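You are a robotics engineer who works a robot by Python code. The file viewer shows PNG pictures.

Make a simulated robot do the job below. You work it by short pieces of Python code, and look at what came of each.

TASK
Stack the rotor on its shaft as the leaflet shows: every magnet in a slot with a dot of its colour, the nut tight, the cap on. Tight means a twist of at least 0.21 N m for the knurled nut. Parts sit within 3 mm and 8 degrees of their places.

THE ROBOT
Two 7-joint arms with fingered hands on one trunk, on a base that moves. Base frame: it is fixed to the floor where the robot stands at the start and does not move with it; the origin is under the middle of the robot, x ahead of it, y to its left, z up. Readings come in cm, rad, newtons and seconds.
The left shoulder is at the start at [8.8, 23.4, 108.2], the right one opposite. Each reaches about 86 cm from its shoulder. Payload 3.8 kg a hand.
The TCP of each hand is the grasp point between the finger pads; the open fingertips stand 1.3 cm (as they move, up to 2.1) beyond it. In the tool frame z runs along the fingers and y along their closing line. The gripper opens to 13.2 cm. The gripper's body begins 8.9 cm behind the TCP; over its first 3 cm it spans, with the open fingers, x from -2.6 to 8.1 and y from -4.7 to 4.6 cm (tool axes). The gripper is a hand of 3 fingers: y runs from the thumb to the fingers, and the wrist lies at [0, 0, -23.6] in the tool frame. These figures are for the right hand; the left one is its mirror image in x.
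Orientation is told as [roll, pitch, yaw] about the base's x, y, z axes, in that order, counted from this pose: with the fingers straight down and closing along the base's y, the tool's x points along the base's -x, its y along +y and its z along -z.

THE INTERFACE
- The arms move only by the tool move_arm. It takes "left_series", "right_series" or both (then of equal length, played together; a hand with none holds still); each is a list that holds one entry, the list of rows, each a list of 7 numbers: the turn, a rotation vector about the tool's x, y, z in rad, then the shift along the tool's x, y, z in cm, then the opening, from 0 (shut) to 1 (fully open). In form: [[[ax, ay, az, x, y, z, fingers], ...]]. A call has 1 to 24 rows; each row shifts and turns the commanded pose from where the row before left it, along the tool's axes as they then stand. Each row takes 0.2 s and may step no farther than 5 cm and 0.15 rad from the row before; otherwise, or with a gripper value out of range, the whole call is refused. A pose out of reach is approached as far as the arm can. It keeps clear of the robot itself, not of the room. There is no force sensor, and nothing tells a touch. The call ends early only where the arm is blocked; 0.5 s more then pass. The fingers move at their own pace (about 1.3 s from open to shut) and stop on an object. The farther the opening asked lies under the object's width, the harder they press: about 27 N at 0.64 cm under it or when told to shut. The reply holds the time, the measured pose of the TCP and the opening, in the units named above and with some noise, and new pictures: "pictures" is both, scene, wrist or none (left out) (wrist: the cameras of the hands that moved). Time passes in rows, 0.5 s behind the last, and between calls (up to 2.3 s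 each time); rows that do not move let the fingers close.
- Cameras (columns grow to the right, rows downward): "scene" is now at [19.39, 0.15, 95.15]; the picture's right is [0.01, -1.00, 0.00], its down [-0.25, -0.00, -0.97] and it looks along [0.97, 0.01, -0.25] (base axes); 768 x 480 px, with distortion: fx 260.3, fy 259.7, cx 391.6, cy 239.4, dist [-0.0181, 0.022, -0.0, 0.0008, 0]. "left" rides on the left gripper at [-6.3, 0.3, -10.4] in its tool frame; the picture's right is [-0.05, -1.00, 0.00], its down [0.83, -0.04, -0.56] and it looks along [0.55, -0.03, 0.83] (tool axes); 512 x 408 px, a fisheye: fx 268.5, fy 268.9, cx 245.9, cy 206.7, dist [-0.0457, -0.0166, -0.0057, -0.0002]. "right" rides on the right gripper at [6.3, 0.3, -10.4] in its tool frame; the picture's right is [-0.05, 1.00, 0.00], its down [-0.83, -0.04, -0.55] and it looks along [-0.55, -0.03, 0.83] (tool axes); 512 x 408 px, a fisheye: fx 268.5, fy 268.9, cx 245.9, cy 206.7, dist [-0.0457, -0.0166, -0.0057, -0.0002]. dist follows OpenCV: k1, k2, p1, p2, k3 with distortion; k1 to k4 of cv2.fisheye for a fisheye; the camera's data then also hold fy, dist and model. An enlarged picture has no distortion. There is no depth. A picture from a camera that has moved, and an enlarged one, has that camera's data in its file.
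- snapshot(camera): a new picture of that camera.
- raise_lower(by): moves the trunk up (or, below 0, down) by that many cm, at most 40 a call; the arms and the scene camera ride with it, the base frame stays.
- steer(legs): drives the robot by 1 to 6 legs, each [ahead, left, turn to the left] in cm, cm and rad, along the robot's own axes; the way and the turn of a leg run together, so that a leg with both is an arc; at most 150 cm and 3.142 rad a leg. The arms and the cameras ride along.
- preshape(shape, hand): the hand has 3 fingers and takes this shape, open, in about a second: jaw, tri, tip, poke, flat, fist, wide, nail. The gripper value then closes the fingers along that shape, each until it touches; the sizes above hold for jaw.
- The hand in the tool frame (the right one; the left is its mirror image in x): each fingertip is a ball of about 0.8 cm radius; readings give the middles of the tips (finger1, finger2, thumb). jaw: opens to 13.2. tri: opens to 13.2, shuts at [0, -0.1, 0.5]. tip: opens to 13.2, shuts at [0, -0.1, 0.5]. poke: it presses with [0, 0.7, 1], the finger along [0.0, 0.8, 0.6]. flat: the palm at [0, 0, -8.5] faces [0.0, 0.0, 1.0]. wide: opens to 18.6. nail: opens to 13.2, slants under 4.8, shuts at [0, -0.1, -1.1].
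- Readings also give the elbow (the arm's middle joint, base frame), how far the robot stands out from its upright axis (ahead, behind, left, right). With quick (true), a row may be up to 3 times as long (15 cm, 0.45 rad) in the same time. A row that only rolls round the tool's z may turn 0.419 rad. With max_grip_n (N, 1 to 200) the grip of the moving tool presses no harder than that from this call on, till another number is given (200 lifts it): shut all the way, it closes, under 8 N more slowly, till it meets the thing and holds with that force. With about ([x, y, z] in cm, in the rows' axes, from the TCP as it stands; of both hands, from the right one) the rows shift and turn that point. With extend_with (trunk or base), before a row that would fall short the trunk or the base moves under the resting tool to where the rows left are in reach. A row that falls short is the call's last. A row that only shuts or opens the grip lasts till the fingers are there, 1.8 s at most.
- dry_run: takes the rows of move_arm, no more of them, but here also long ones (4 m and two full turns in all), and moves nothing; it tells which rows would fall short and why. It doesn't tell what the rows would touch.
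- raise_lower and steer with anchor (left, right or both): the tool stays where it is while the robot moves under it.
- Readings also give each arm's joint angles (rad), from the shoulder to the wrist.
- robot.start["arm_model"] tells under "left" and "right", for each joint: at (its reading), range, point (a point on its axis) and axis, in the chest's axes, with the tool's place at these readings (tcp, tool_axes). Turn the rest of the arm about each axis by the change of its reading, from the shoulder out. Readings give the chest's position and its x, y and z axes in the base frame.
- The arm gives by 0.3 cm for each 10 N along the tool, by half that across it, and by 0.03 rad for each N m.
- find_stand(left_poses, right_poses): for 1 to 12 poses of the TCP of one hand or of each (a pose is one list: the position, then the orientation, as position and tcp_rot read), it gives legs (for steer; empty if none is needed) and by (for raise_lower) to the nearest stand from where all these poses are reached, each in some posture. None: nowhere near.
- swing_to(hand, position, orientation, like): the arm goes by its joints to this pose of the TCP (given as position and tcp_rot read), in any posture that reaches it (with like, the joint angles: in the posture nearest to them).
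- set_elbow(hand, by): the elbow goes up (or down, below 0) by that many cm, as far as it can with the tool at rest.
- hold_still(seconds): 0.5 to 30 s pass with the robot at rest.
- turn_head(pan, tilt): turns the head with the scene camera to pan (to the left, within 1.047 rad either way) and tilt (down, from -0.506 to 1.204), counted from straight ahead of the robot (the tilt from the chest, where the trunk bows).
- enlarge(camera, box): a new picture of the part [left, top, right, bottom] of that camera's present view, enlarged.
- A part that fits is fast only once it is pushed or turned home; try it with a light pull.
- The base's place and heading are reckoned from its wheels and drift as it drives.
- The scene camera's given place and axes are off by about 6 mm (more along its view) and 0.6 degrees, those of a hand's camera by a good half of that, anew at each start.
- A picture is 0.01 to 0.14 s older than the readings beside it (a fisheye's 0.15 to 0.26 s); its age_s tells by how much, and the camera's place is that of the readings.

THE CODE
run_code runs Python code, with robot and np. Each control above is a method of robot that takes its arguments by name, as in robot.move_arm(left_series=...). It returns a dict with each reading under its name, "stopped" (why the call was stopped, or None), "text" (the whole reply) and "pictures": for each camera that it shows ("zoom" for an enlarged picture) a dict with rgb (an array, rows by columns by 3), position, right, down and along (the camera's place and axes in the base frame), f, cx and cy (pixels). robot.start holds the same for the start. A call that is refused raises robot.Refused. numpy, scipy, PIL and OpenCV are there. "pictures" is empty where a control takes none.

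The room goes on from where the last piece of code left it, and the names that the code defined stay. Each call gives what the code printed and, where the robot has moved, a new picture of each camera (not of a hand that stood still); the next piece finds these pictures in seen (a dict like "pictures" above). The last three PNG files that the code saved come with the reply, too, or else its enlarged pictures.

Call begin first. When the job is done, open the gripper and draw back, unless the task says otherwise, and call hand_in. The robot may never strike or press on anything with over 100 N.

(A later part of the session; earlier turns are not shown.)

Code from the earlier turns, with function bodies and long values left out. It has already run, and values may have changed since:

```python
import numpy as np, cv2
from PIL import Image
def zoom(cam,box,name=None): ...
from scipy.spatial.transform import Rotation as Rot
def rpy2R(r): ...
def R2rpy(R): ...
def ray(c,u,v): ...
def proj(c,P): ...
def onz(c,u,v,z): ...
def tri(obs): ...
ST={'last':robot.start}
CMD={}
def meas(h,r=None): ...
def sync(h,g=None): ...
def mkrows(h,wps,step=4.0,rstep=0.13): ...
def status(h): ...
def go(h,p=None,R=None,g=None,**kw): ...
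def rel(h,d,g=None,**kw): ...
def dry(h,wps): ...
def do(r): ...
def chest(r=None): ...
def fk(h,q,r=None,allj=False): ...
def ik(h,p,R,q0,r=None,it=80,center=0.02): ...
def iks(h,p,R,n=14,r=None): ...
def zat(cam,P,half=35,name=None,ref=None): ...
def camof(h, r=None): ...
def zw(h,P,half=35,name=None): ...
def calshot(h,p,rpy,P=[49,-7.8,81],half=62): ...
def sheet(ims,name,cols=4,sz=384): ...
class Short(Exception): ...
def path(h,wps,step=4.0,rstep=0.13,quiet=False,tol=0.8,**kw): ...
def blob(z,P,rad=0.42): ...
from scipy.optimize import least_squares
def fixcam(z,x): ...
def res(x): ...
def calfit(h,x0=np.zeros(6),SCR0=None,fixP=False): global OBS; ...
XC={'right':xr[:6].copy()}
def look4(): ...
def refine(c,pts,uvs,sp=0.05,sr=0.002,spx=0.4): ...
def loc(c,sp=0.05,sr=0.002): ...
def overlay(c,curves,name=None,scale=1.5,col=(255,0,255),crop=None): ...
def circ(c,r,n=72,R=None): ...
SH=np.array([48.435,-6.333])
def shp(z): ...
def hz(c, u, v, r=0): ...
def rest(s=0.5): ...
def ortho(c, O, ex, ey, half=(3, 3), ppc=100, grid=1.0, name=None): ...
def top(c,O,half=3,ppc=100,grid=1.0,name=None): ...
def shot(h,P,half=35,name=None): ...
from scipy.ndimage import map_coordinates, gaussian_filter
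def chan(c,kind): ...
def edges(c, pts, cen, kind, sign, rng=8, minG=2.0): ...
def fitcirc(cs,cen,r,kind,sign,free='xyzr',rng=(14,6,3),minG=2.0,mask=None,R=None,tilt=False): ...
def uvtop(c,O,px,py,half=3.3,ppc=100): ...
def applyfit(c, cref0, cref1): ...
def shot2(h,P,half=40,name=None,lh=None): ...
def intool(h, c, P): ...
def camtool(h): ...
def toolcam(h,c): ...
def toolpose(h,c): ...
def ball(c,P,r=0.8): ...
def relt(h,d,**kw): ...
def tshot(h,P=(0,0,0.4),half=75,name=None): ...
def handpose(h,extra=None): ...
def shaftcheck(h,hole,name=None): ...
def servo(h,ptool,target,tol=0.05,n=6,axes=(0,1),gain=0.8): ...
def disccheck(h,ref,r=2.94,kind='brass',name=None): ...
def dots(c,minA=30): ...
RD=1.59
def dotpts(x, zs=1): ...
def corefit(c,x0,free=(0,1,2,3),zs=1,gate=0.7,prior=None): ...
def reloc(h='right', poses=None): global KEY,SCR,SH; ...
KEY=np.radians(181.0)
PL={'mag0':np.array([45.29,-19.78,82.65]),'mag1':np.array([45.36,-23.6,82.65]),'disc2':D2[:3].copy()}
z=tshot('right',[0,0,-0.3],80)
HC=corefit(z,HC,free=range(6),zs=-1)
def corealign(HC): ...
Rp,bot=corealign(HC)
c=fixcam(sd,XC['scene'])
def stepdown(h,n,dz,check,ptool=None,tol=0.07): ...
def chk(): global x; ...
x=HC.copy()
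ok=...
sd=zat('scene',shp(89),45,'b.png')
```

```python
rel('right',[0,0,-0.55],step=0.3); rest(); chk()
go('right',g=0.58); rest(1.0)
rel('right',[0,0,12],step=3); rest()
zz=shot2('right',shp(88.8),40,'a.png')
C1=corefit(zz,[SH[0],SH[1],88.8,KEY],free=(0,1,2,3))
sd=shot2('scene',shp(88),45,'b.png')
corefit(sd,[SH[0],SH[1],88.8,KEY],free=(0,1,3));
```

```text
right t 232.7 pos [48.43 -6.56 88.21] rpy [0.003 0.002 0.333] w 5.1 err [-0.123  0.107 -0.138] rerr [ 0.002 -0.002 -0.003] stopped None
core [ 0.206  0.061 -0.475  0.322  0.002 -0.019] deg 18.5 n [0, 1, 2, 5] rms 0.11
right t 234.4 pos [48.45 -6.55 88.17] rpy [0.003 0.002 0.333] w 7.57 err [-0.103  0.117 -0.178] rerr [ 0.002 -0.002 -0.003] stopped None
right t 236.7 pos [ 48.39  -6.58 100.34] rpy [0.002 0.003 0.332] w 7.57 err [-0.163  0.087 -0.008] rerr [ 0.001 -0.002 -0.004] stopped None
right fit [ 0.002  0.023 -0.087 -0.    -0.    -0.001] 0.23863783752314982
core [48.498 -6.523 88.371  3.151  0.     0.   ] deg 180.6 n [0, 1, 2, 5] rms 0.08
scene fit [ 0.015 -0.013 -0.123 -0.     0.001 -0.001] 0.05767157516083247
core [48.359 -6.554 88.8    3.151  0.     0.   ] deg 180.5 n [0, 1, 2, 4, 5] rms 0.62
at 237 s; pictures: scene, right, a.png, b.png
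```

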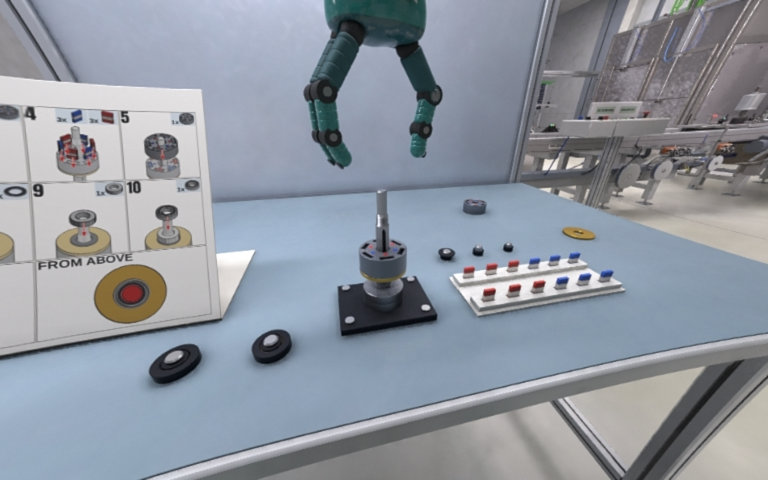

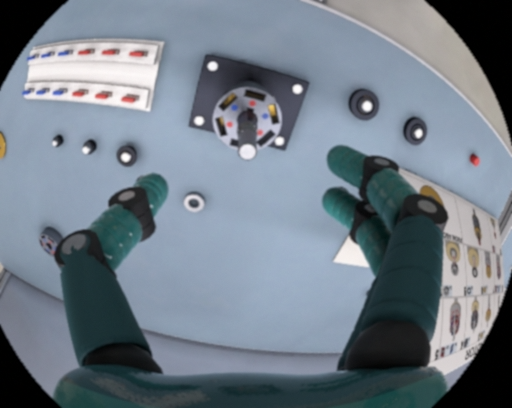

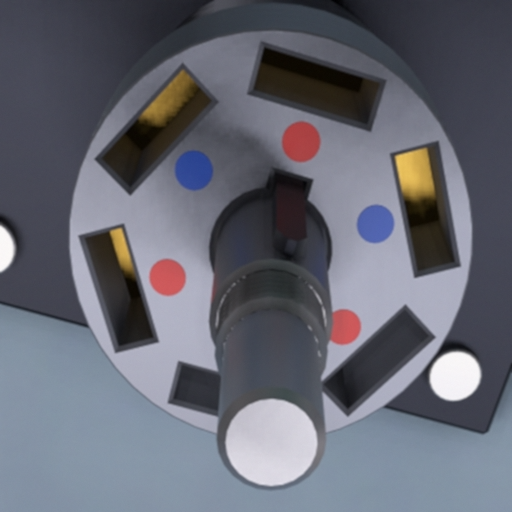

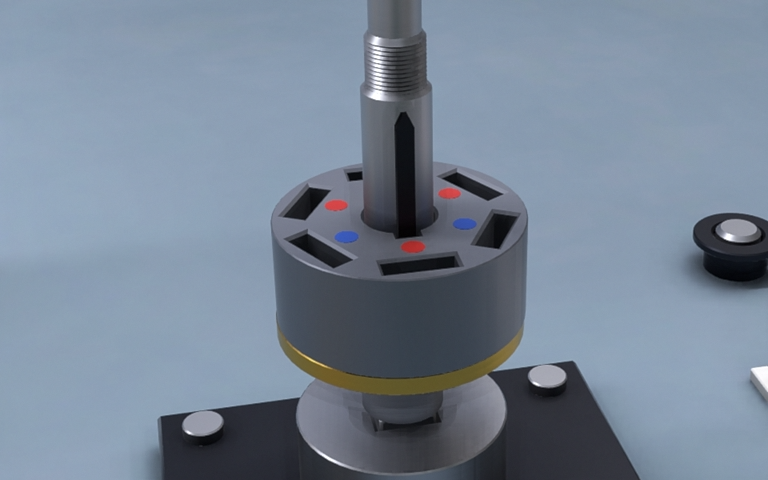

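```python
go('right',g=1.0,quiet=True)
V=[zz]
for yaw in [1.3,2.3,3.3,4.3]:
    R=rpy2R([0,0,yaw]); go('right',shp(99.5)+R[:,0]*4.0,R,quiet=True); rest()
    V.append(shot2('right',shp(88.8),40))
def multicore(V,x0,fitRD=True):
    global RD
    Ms=[]
    for c in V:
        D=[d for d in dots(c) if abs(d[3]-1)<0.03]; P=dotpts(list(x0)+[0,0]); uv=proj(c,P)
        for j in range(6):
            cand=[d for d in D if d[0]=='rb'[j%2] and np.linalg.norm(d[1]-uv[j])<25]
            if cand:
                A=cv2.contourArea(proj(c,circ(P[j],0.27,24)).astype(np.float32))
                if 0.9<cand[0][2]/A<1.2: Ms.append((c,j,cand[0][1]))
    def res(y):
        global RD
        if fitRD: RD=y[6]
        P=dotpts(y[:6]); return np.concatenate([proj(c,P[j])[0]-q for c,j,q in Ms])
    s=least_squares(res,np.r_[x0,0,0,RD],loss='soft_l1'); res(s.x); print(s.x,np.degrees(s.x[3]),len(Ms),np.sqrt((s.fun**2).mean())); return s.x[:6]
C1=multicore(V,[SH[0],SH[1],88.8,KEY])
print(fitcirc(V,C1[:3],2.94,'gray',0,free='r',rng=(6,3)))
top(V[2],C1[:3],3.3,110,0.5,'a.png');
```

```text
right fit [ 0.089  0.011  0.098 -0.     0.003 -0.001] 0.14609767857318617
right fit [ 0.031  0.016  0.075 -0.002  0.003 -0.002] 0.2127706398185739
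right fit [ 0.022 -0.015 -0.025  0.001  0.001 -0.002] 0.18568372643054393
right fit [ 0.004 -0.018 -0.038  0.001  0.001 -0.   ] 0.1781059821266963
[48.362 -6.548 88.878  3.154  0.002 -0.001  1.556] 180.69356336935851 23 0.7799558601531006
circle [48.362 -6.548 88.878  2.924] n [107, 107, 103, 102, 75] med 0.9
[48.362 -6.548 88.878  2.924]
at 248 s; pictures: scene, right, a.png
```

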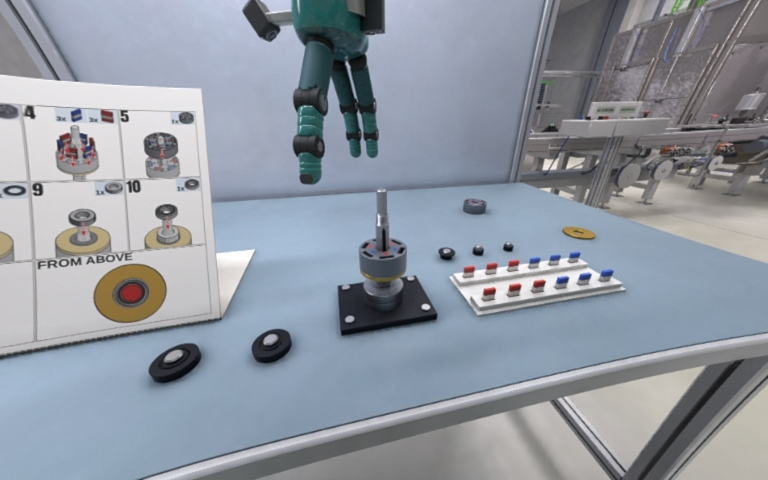

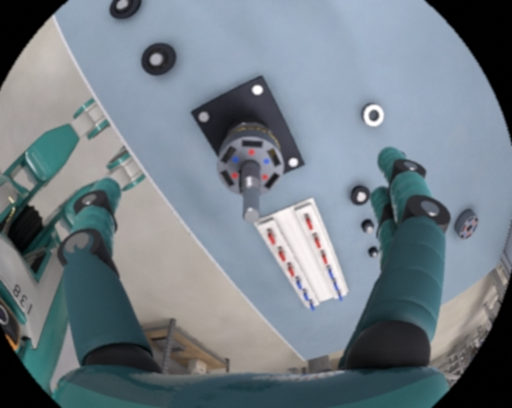

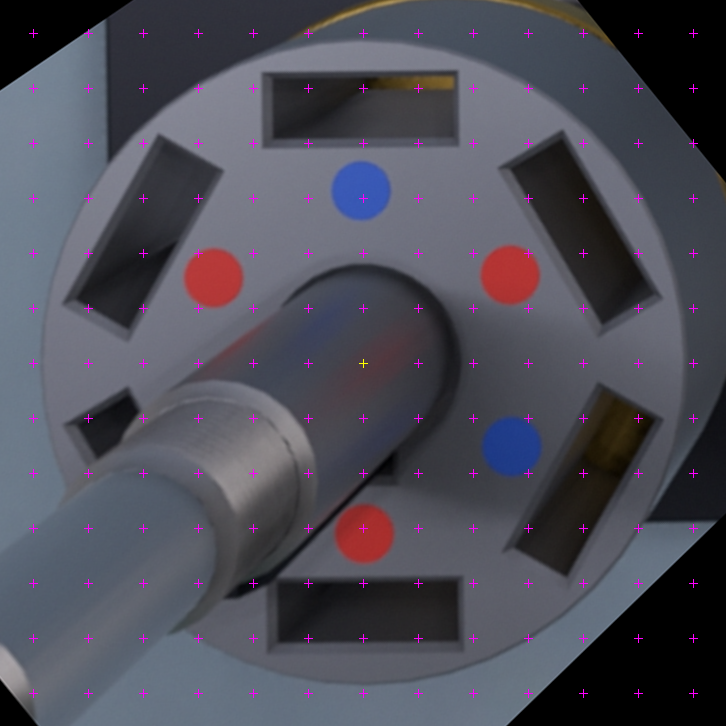

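```python
SK=np.radians(23.5)
go('right',[48,-14,100],rpy2R([0,0,2.5]),quiet=True)
go('right',[46,-20,98],rpy2R([0,0,1.5]),0.145,quiet=True)
go('right',[46,-20,88],rpy2R([0,0,1.5])); rest()
ma=shot2('right',PL['mag0'],40,'a.png')
Rg=rpy2R([0,0,SK+np.radians(1)]); MT=np.array([-0.6,0,0.0])
go('right',PL['mag0']-Rg@MT+[0,0,3],Rg); rest()
mb=shot2('right',PL['mag0'],40,'b.png')
print(ST['last']['right_width'],ST['last']['right_fingertips'])
ms=shot2('scene',PL['mag0']+[0,0,1],40,'c.png')
```

```text
right t 254.4 pos [ 46.06 -19.69  88.1 ] rpy [0.003 0.    1.5  ] w 1.93 err [0.06 0.31 0.1 ] rerr [0.    0.003 0.   ] stopped None
right fit [ 0.002 -0.013  0.032  0.003 -0.    -0.002] 0.07465517164616844
right t 257.0 pos [ 44.71 -20.03  85.75] rpy [-0.001  0.     0.426] w 1.93 err [0.051 0.178 0.1  ] rerr [-0.001 -0.    -0.002] stopped None
right fit [ 0.012  0.05   0.056 -0.002 -0.002 -0.005] 0.17877910388766613
1.93 [[1.23, 1.69, 0.49], [-1.2, 1.81, 0.54], [0.05, -1.85, 0.41]]
scene fit [ 0.014 -0.016 -0.124 -0.     0.001 -0.001] 0.05743910681663929
at 257 s; pictures: scene, right, a.png, b.png, c.png
```

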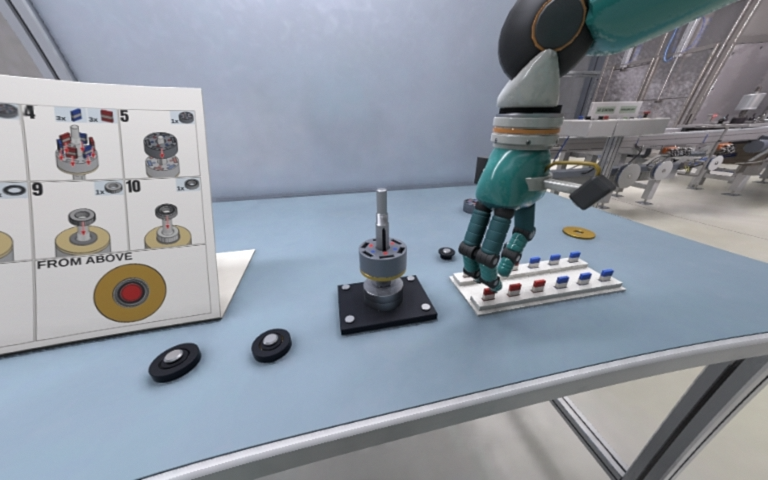

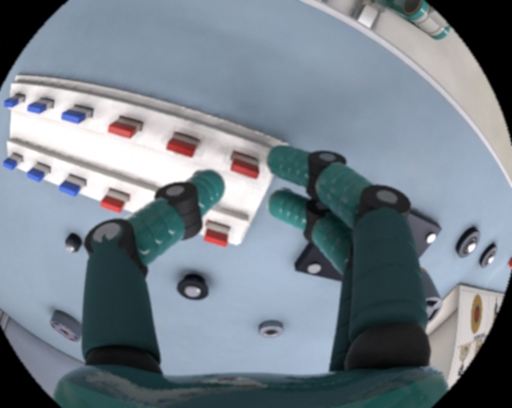

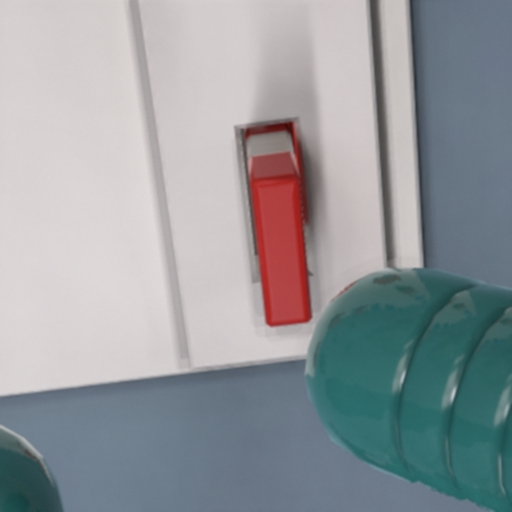

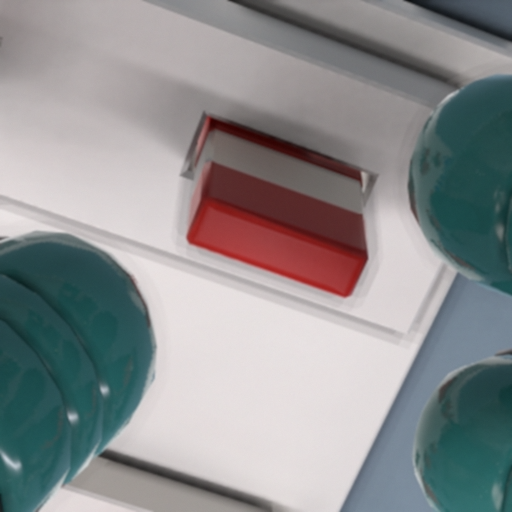

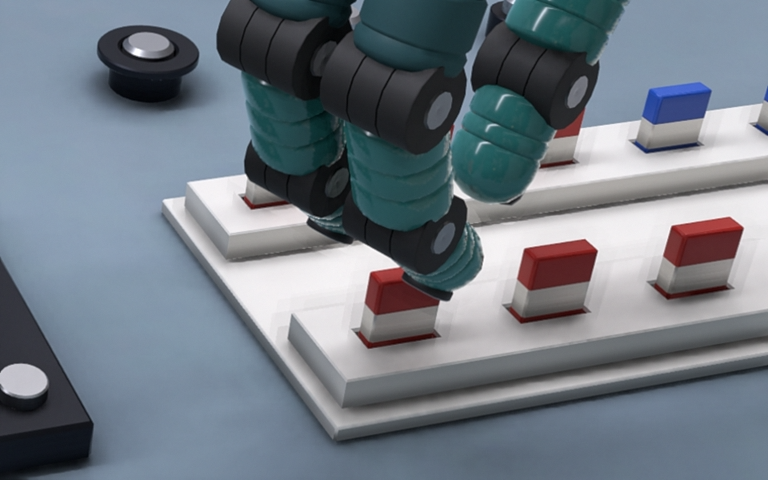

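```python
from scipy.spatial import ConvexHull
MG=dict(W=1.57,T=0.48,hc=0.82,H=2.45)
def colmap(c,col):
    a=gaussian_filter(c['rgb'].astype(float),(0.7,0.7,0))
    if col=='r': return (a[...,0]-np.maximum(a[...,1],a[...,2]))/(a.sum(2)/3+15)
    return (a[...,2]-np.maximum(a[...,1],a[...,0]))/(a.sum(2)/3+15)
def capbox(p,R,which,m=None):
    # magnet frame: x = thickness, y = width, z = up; p = centre of the top face
    m=m or MG; zs=(0,-m['hc']) if which==0 else (-m['H']+m['hc'],-m['H']) if which==1 else (0,-m['H'])
    return np.array([[sx*m['T']/2,sy*m['W']/2,z] for sx in(-1,1) for sy in(-1,1) for z in zs])@R.T+p
def hull2(c,P):
    uv=proj(c,P); return uv[ConvexHull(uv).vertices]
def sdist(q,hv):
    a=hv;b=np.roll(hv,-1,0);t=b-a;L=np.linalg.norm(t,axis=1,keepdims=True);t=t/L;n=np.stack([t[:,1],-t[:,0]],1)
    return ((q[:,None,:]-a[None])*n[None]).sum(2).max(1)
def contourpts(c,col,th=0.42):
    m=colmap(c,col); up=2
    # edge = half-way in plain colour difference, inside the region found by the normalised map
    M=cv2.resize(m.astype(np.float32),None,fx=up,fy=up,interpolation=cv2.INTER_LINEAR)>th
    cs,_=cv2.findContours(M.astype(np.uint8),cv2.RETR_EXTERNAL,cv2.CHAIN_APPROX_NONE)
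    a=gaussian_filter(c['rgb'].astype(float),(0.7,0.7,0)); out=[]
    for cc in cs:
        if len(cc)<40: continue
        q=(cc[:,0,:].astype(float)+0.5)/up-0.5
        t=np.roll(q,-4,0)-np.roll(q,4,0); t/=np.linalg.norm(t,axis=1,keepdims=True)+1e-9; n=np.stack([t[:,1],-t[:,0]],1)
        if map_coordinates(m,[(q+2*n)[:,1],(q+2*n)[:,0]],order=1,mode='nearest').mean()>map_coordinates(m,[(q-2*n)[:,1],(q-2*n)[:,0]],order=1,mode='nearest').mean(): n=-n
        q=q[::3];n=n[::3]
        s=np.arange(-5,5.01,0.5); Q=q[:,None,:]+s[None,:,None]*n[:,None,:]
        pr=np.stack([map_coordinates(a[...,k],[Q[...,1],Q[...,0]],order=1,mode='nearest') for k in range(3)],-1)
        o=pr[:,-2:].mean(1); i_=pr[:,:2].mean(1); d=(i_-o); f=((pr-o[:,None])*d[:,None]).sum(2)/((d*d).sum(1)[:,None]+1e-6)
        pos=s[0]+0.5*(np.clip(f,0,1).sum(1)-0.5); q=q+pos[:,None]*n
        teal=(o[:,1]>o[:,0]*1.35+3)&(o[:,1]>o[:,2]*0.88)
        H_,W_=m.shape; ins=(q[:,0]>4)&(q[:,1]>4)&(q[:,0]<W_-5)&(q[:,1]<H_-5)
        out.append(q[(~teal)&ins])
    return np.concatenate(out) if out else np.zeros((0,2))
def magfit(cs,col,p0,R0_,free='xyzc',caps=(0,),sizes=(),gates=(25,10,5,3),pri=None,verbose=True):
    # free: x y z shifts (frame of cs), a b c turns about the frame's x y z
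    Q=[contourpts(c,col) for c in cs]; idx=['xyzabc'.index(k) for k in free]
    y=np.r_[np.zeros(len(idx)),[MG[k] for k in sizes]]
    def un(y):
        v=np.zeros(6);v[idx]=y[:len(idx)]; m=dict(MG); m.update(dict(zip(sizes,y[len(idx):])))
        return np.array(p0,float)+v[:3],Rot.from_rotvec(v[3:]).as_matrix()@R0_,m,v
    for g in gates:
        p,R,m,v=un(y); sel=[]
        for c,q in zip(cs,Q):
            if len(q)==0: sel.append([]);continue
            D=np.array([sdist(q,hull2(c,capbox(p,R,w,m))) for w in caps]); k=np.abs(D).argmin(0); ok=np.abs(D).min(0)<g
            sel.append([(w,q[ok&(k==i)]) for i,w in enumerate(caps)])
        def res(y):
            p,R,m,v=un(y); o=[sdist(q,hull2(c,capbox(p,R,w,m))) for c,s_ in zip(cs,sel) for w,q in s_ if len(q)]
            if pri is not None: o.append(v/np.array(pri)*3)
            return np.concatenate(o)
        s=least_squares(res,y,loss='cauchy',f_scale=max(0.6,g/4),x_scale=0.05); y=s.x
    p,R,m,v=un(y)
    if verbose: print('mag',p,'dturn',v[3:],{k:round(float(m[k]),3) for k in sizes},'n',[[len(q) for w,q in s_] for s_ in sel],'med',round(float(np.median(np.abs(s.fun))),2))
    return p,R,m
def magdraw(c,p,R,name,caps=(0,),scale=1.5):
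    im=cv2.resize(c['rgb'],None,fx=scale,fy=scale,interpolation=cv2.INTER_CUBIC)
    for w in caps:
        hv=(hull2(c,capbox(p,R,w))+0.5)*scale-0.5; cv2.polylines(im,[np.round(hv*16).astype(np.int32)],True,(255,255,0),1,cv2.LINE_AA,4)
    if name: Image.fromarray(im).save(name)
    return im
Rz=lambda a: Rot.from_rotvec([0,0,a]).as_matrix()
p,R,m=magfit([ma,mb],'r',PL['mag0'],Rz(np.radians(1)),'xyzc',sizes=('W','T','hc'))
p,R,m=magfit([ma,mb],'r',p,R,'xyzabc',sizes=('W','T','hc'),gates=(5,3))
MG.update(m); magdraw(ma,p,R,'a.png');magdraw(mb,p,R,'b.png'); print(Rot.from_matrix(R).as_rotvec())
```

```text
mag [ 45.132 -20.047  82.923] dturn [0.    0.    0.005] {'W': 1.541, 'T': 0.5, 'hc': 0.738} n [[210], [279]] med 0.24
mag [ 45.147 -20.065  82.936] dturn [0.036 0.061 0.015] {'W': 1.554, 'T': 0.471, 'hc': 0.734} n [[209], [281]] med 0.15
[0.037 0.06  0.037]
at 257 s; pictures: a.png, b.png
```

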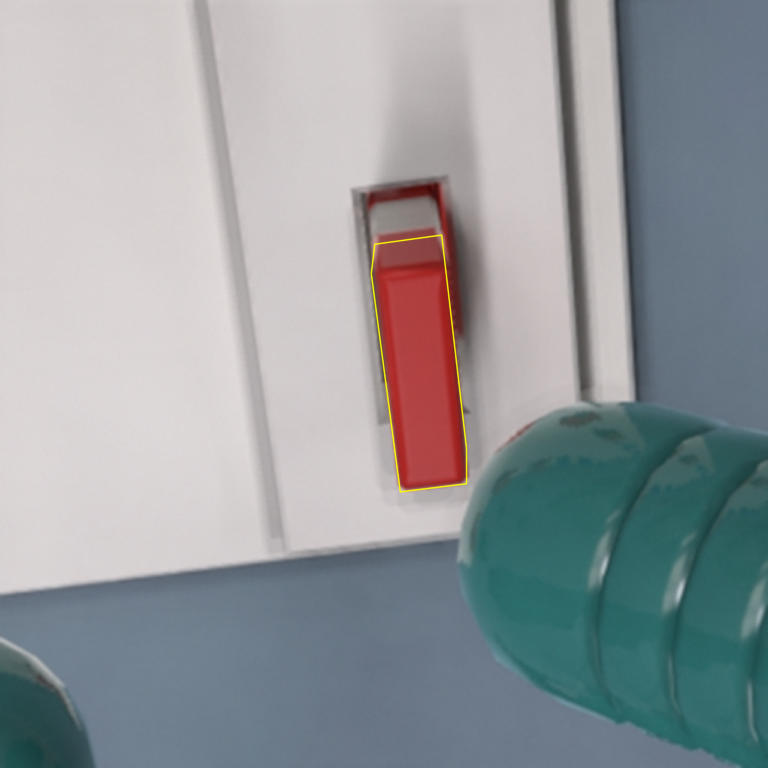

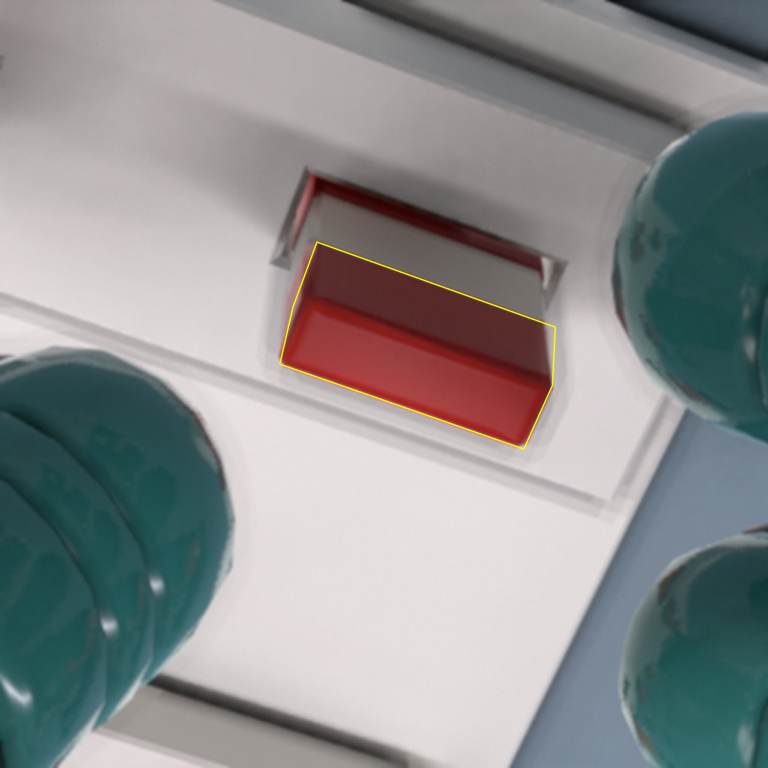

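```python
go('right',[45,-20,92],g=1.0,quiet=True); rest(1)
VM=[]
for pos,yaw in [([44,-19,91],0.1),([45.5,-21,91],1.57),([48,-19,91],3.0),([46,-20,91],4.6)]:
    go('right',pos,rpy2R([0,0,yaw]),quiet=True); rest()
    VM.append(shot2('right',[45.2,-20.0,82.5],40))
p,R,m=magfit(VM,'r',p,Rz(np.radians(1)),'xyzc',sizes=('W','T','hc'))
sheet([magdraw(c,p,R,None) for c in VM],'a.png',2,600)
go('right',[46,-22,92],rpy2R([0,0,3.0]),quiet=True);go('right',[45,-22,92],rpy2R([0,0,1.5]),quiet=True);
```

```text
right fit [-0.002 -0.008 -0.01  -0.001 -0.002 -0.002] 0.30707433019959346
right fit [ 0.065 -0.009  0.049  0.003  0.002 -0.003] 0.09285803346251274
right fit [-0.002 -0.037 -0.005  0.001 -0.     0.   ] 0.028921576638208074
no landmarks
right fit None None
mag [ 45.109 -20.041  82.878] dturn [0.    0.    0.002] {'W': 1.582, 'T': 0.54, 'hc': 0.651} n [[225], [209], [235], [13]] med 0.38
at 276 s; pictures: scene, right, a.png
```

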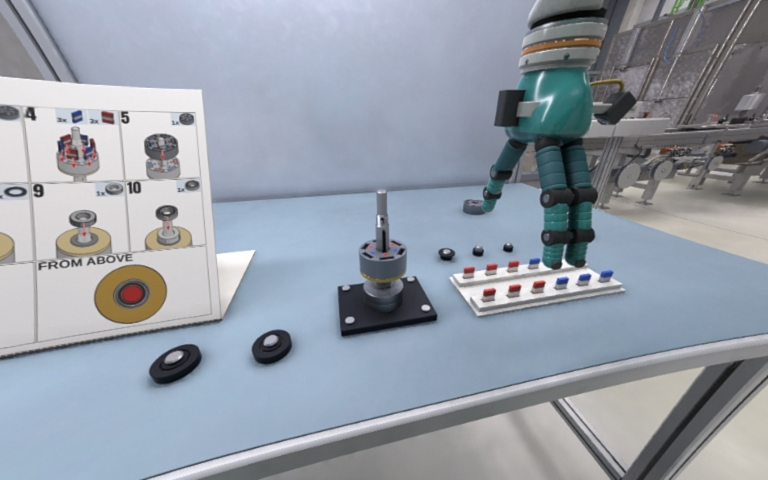

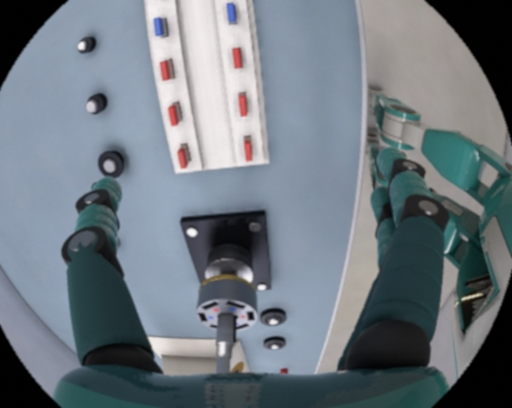

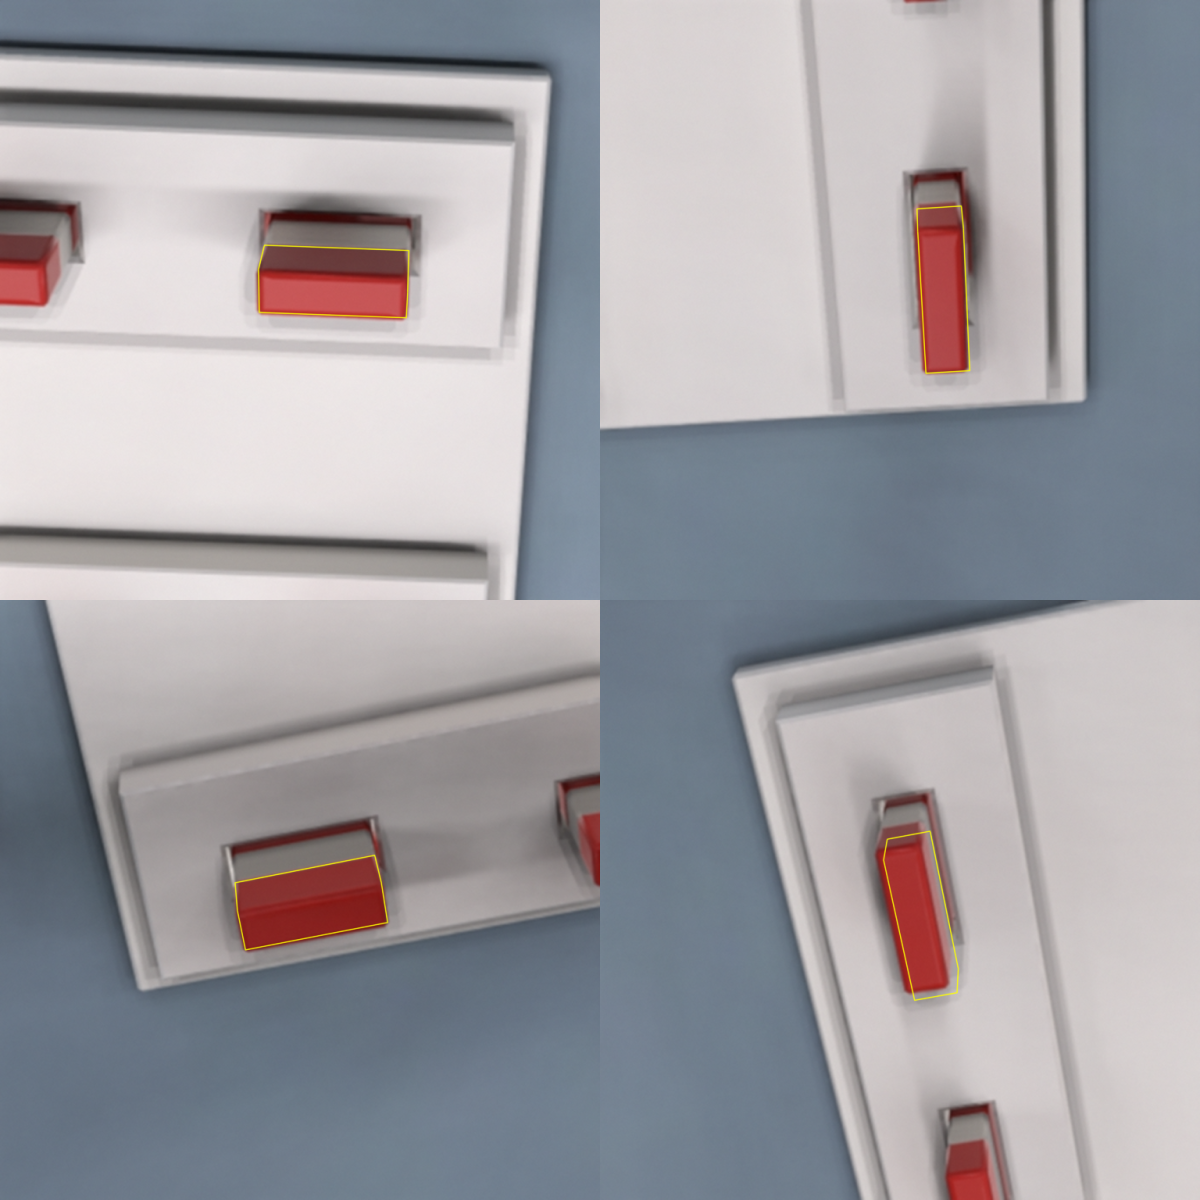

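```python
MG.update(W=1.57,T=0.49,hc=0.74,H=2.45)
PL['mag0']=np.array([45.12,-20.05,82.88]); TA=np.radians(1.1)
ym=np.array([-np.sin(SK),np.cos(SK),0]); zm=np.array([0,0,-1.]); RMT=np.array([np.cross(ym,zm),ym,zm]).T
MT=np.array([-0.6,-0.08,0.0])
def magtool(col,p0,R0_=None,free='xyzc',caps=(0,),name=None,pri=None,half=42,gates=(25,10,5,3)):
    z=tshot('right',np.array(p0)+[0,0,0.8],half)
    p,R,m=magfit([z],col,p0,RMT if R0_ is None else R0_,free,caps,pri=pri,gates=gates)
    if name: magdraw(z,p,R,name,caps)
    return p,R,z
Rg=rpy2R([0,0,SK+TA]); P=PL['mag0']
go('right',P-Rg@MT+[0,0,4],Rg,0.145); rest(1.0)
go('right',P-Rg@MT+[0,0,1.7],Rg); rest()
p,R,z=magtool('r',MT+[0,0,1.7],name='a.png'); print('z from reading',meas('right')[0][2]-P[2])
```

```text
right t 278.7 pos [ 44.48 -20.19  86.93] rpy [0.    0.004 0.424] w 1.98 err [-0.061  0.037  0.05 ] rerr [-0.002  0.004 -0.005] stopped None
right t 280.2 pos [ 44.34 -20.36  84.5 ] rpy [-0.001  0.005  0.425] w 1.98 err [-0.201 -0.133 -0.08 ] rerr [-0.003  0.004 -0.004] stopped None
mag [-0.466 -0.052  1.38 ] dturn [0.    0.    0.006] {} n [[246]] med 0.12
z from reading 1.6600000000000108
at 281 s; pictures: scene, right, a.png
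```

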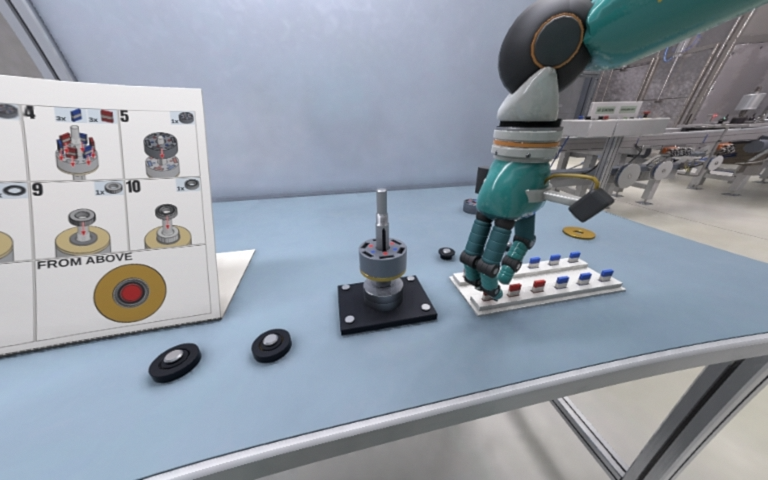

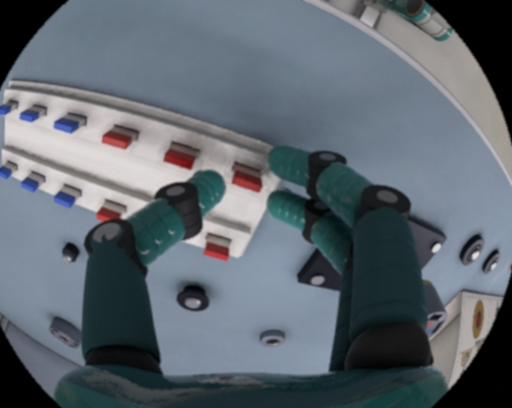

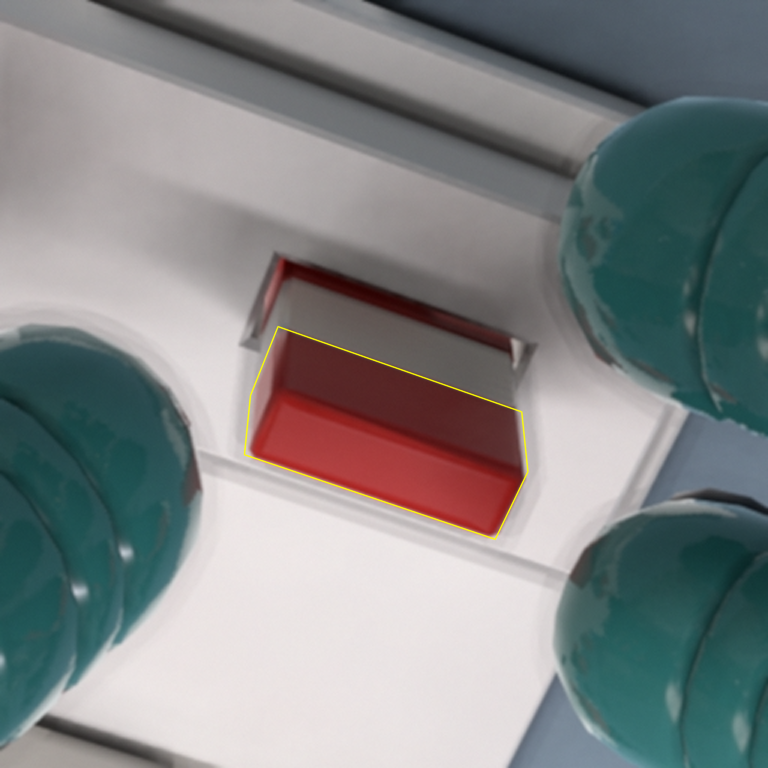

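```python
def magservo(col,P,dz,tol=0.06,n=4,name=None):
    for i in range(n):
        zt=0.5*(meas('right')[0][2]+CMD['right']['p'][2])-P[2]
        p,R,z=magtool(col,[MT[0],MT[1],zt],free='xyc',name=name)
        e=(p-MT)*[1,1,0]
        if np.abs(e).max()<tol or i==n-1: break
        relt('right',e*0.9,quiet=True); rest()
    return p,R
magservo('r',P,1.7)
rel('right',[0,0,-0.9]); rest(); magservo('r',P,0.8)
rel('right',[0,0,-0.8]); rest(); magservo('r',P,0,name='a.png')
print(ST['last']['right_width'],ST['last']['right_fingertips'])
ms=zat('scene',PL['mag0']+[0,0,0.5],35,'c.png')
```

```text
mag [-0.644 -0.041  1.68 ] dturn [0.   0.   0.01] {} n [[271]] med 0.5
right t 281.3 pos [ 44.59 -20.17  83.73] rpy [-0.002  0.003  0.428] w 1.98 err [0.049 0.057 0.05 ] rerr [-0.003  0.002 -0.001] stopped None
mag [-0.467 -0.117  0.82 ] dturn [0.    0.    0.008] {} n [[306]] med 0.63
mag [-0.596 -0.111  0.76 ] dturn [0.    0.    0.009] {} n [[286]] med 0.56
right t 283.4 pos [ 44.35 -20.31  82.88] rpy [-0.002  0.003  0.428] w 1.97 err [-0.096 -0.003  0.   ] rerr [-0.003  0.002 -0.001] stopped None
mag [-0.641 -0.07   0.005] dturn [0.    0.    0.009] {} n [[314]] med 0.69
1.86 [[1.22, 1.65, 0.51], [-1.23, 1.65, 0.51], [0.03, -1.76, 0.46]]
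at 284 s; pictures: scene, right, a.png, c.png
```

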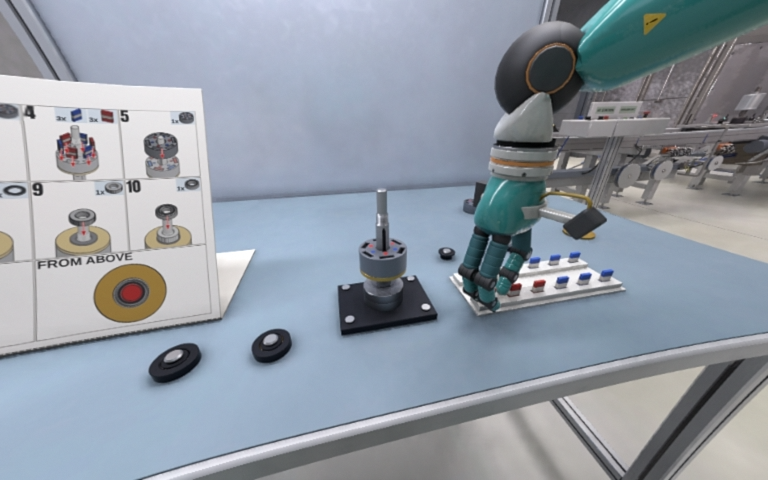

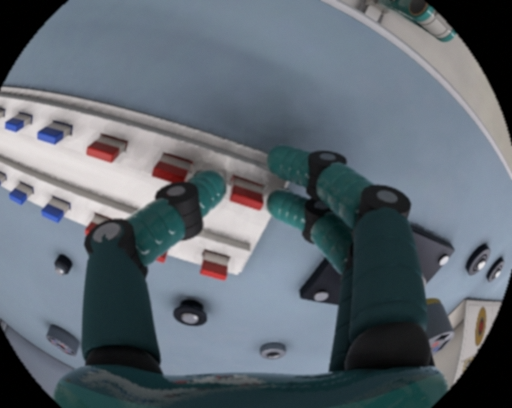

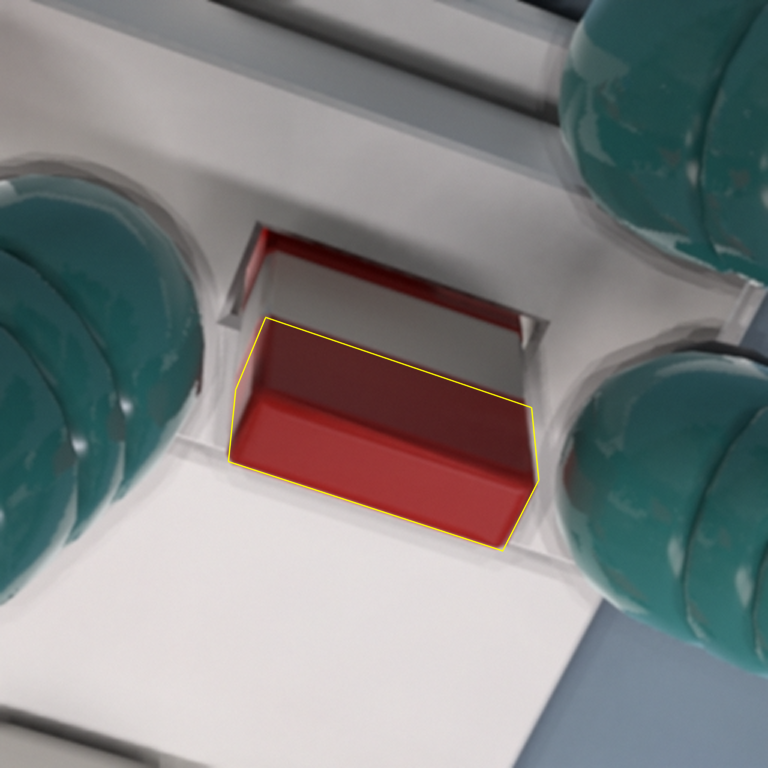

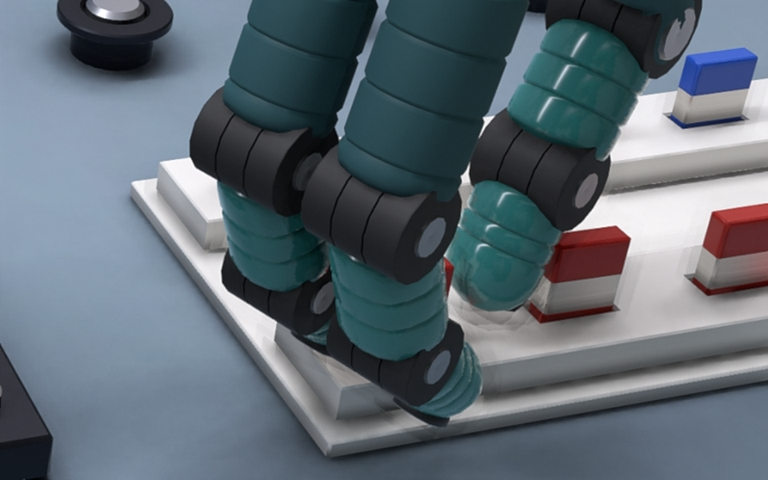

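```python
go('right',g=0.06,max_grip_n=8); rest(1.0); print(ST['last']['right_width'],ST['last']['right_fingertips'])
p,R,z=magtool('r',[-0.62,-0.07,0.0],free='xyc',name='a.png')
rel('right',[0,0,0.6],step=0.3); rest(); print(ST['last']['right_width'],ST['last']['right_fingertips'])
p,R,z=magtool('r',p,R,free='xyc',name='b.png')
```

```text
right t 284.9 pos [ 44.35 -20.34  82.86] rpy [-0.001  0.003  0.426] w 1.1 err [-0.096 -0.033 -0.02 ] rerr [-0.002  0.002 -0.003] stopped None
1.06 [[1.17, 0.61, 0.35], [-1.23, 1.54, 0.5], [-0.01, -1.21, 0.3]]
mag [-0.739  0.204  0.   ] dturn [ 0.     0.    -0.015] {} n [[201]] med 0.33
right t 286.8 pos [ 44.48 -20.36  83.51] rpy [-0.002  0.004  0.427] w 0.95 err [ 0.034 -0.053  0.03 ] rerr [-0.003  0.003 -0.002] stopped None
0.88 [[1.24, 0.94, 0.43], [-1.15, 1.38, 0.48], [-0.05, -1.34, 0.29]]
mag [-0.709  0.155  0.   ] dturn [0.    0.    0.021] {} n [[221]] med 0.34
at 287 s; pictures: scene, right, a.png, b.png
```

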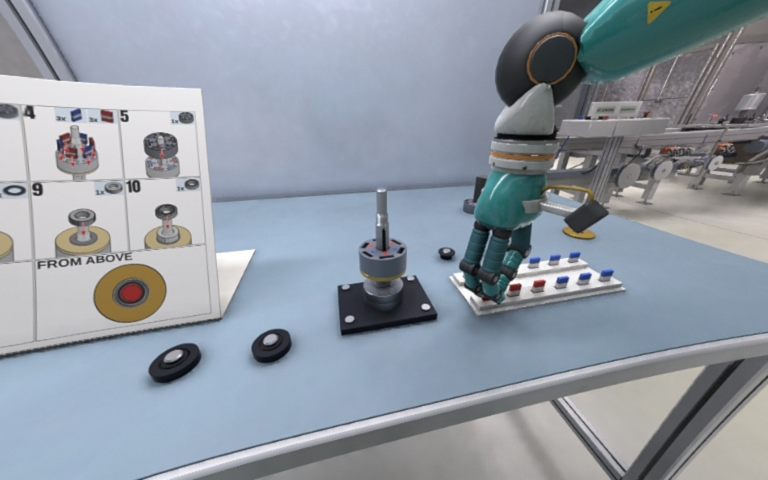

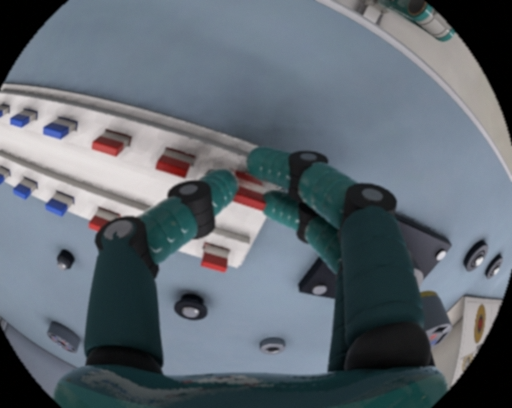

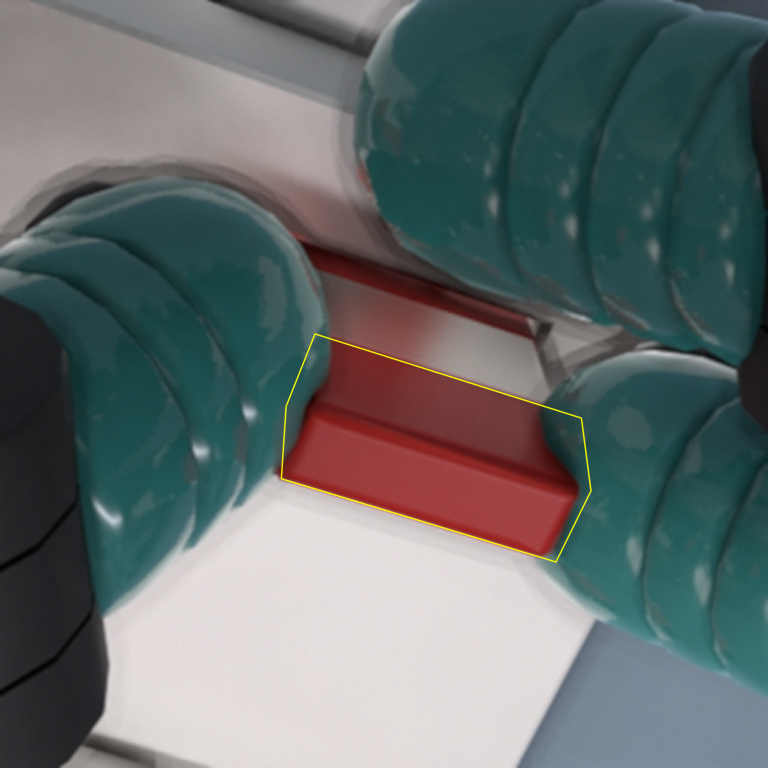

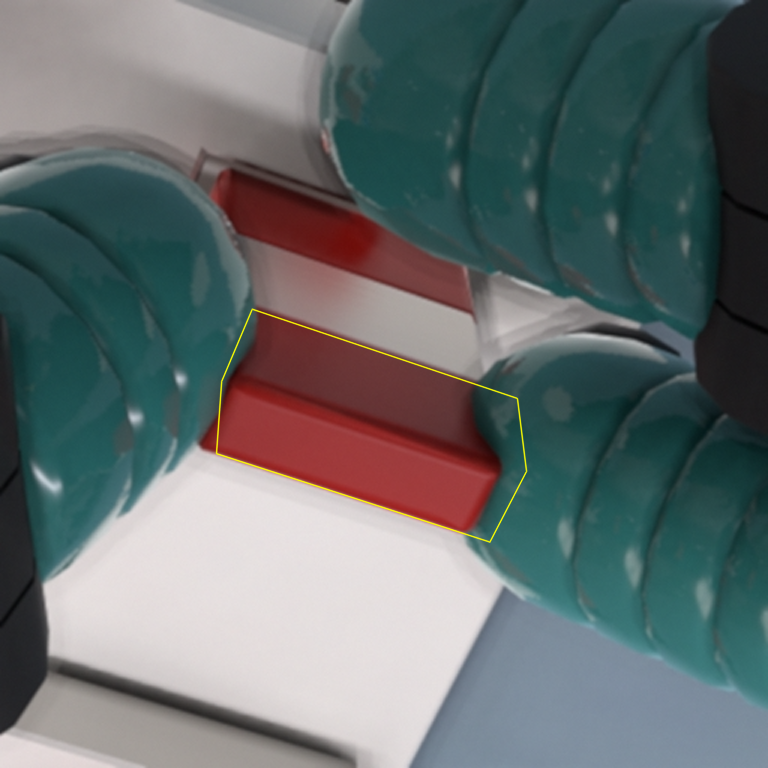

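```python
rel('right',[0,0,1.0],step=0.3); rel('right',[0,0,8],step=2); rest(1); print(ST['last']['right_width'],ST['last']['right_fingertips'])
z=tshot('right',[-0.6,0,1.2],42,'a.png')
rest(1); print(ST['last']['right_width'],ST['last']['right_fingertips'])
z2=tshot('right',[-0.6,0,1.2],42,'b.png')
ms=zat('scene',meas('right')[0]+[0,0,-1],35,'c.png')
```

```text
right t 288.6 pos [ 44.25 -20.33  84.44] rpy [-0.002  0.004  0.427] w 0.85 err [-0.196 -0.023 -0.04 ] rerr [-0.003  0.003 -0.002] stopped None
right t 289.9 pos [ 44.48 -20.31  92.42] rpy [-0.001  0.004  0.426] w 0.81 err [ 0.034 -0.003 -0.06 ] rerr [-0.003  0.003 -0.003] stopped None
0.86 [[1.24, 1.11, 0.46], [-1.26, 1.35, 0.58], [0.02, -1.35, 0.37]]
0.84 [[1.21, 1.0, 0.57], [-1.26, 1.35, 0.58], [-0.01, -1.25, 0.48]]
at 292 s; pictures: scene, right, a.png, b.png, c.png
```

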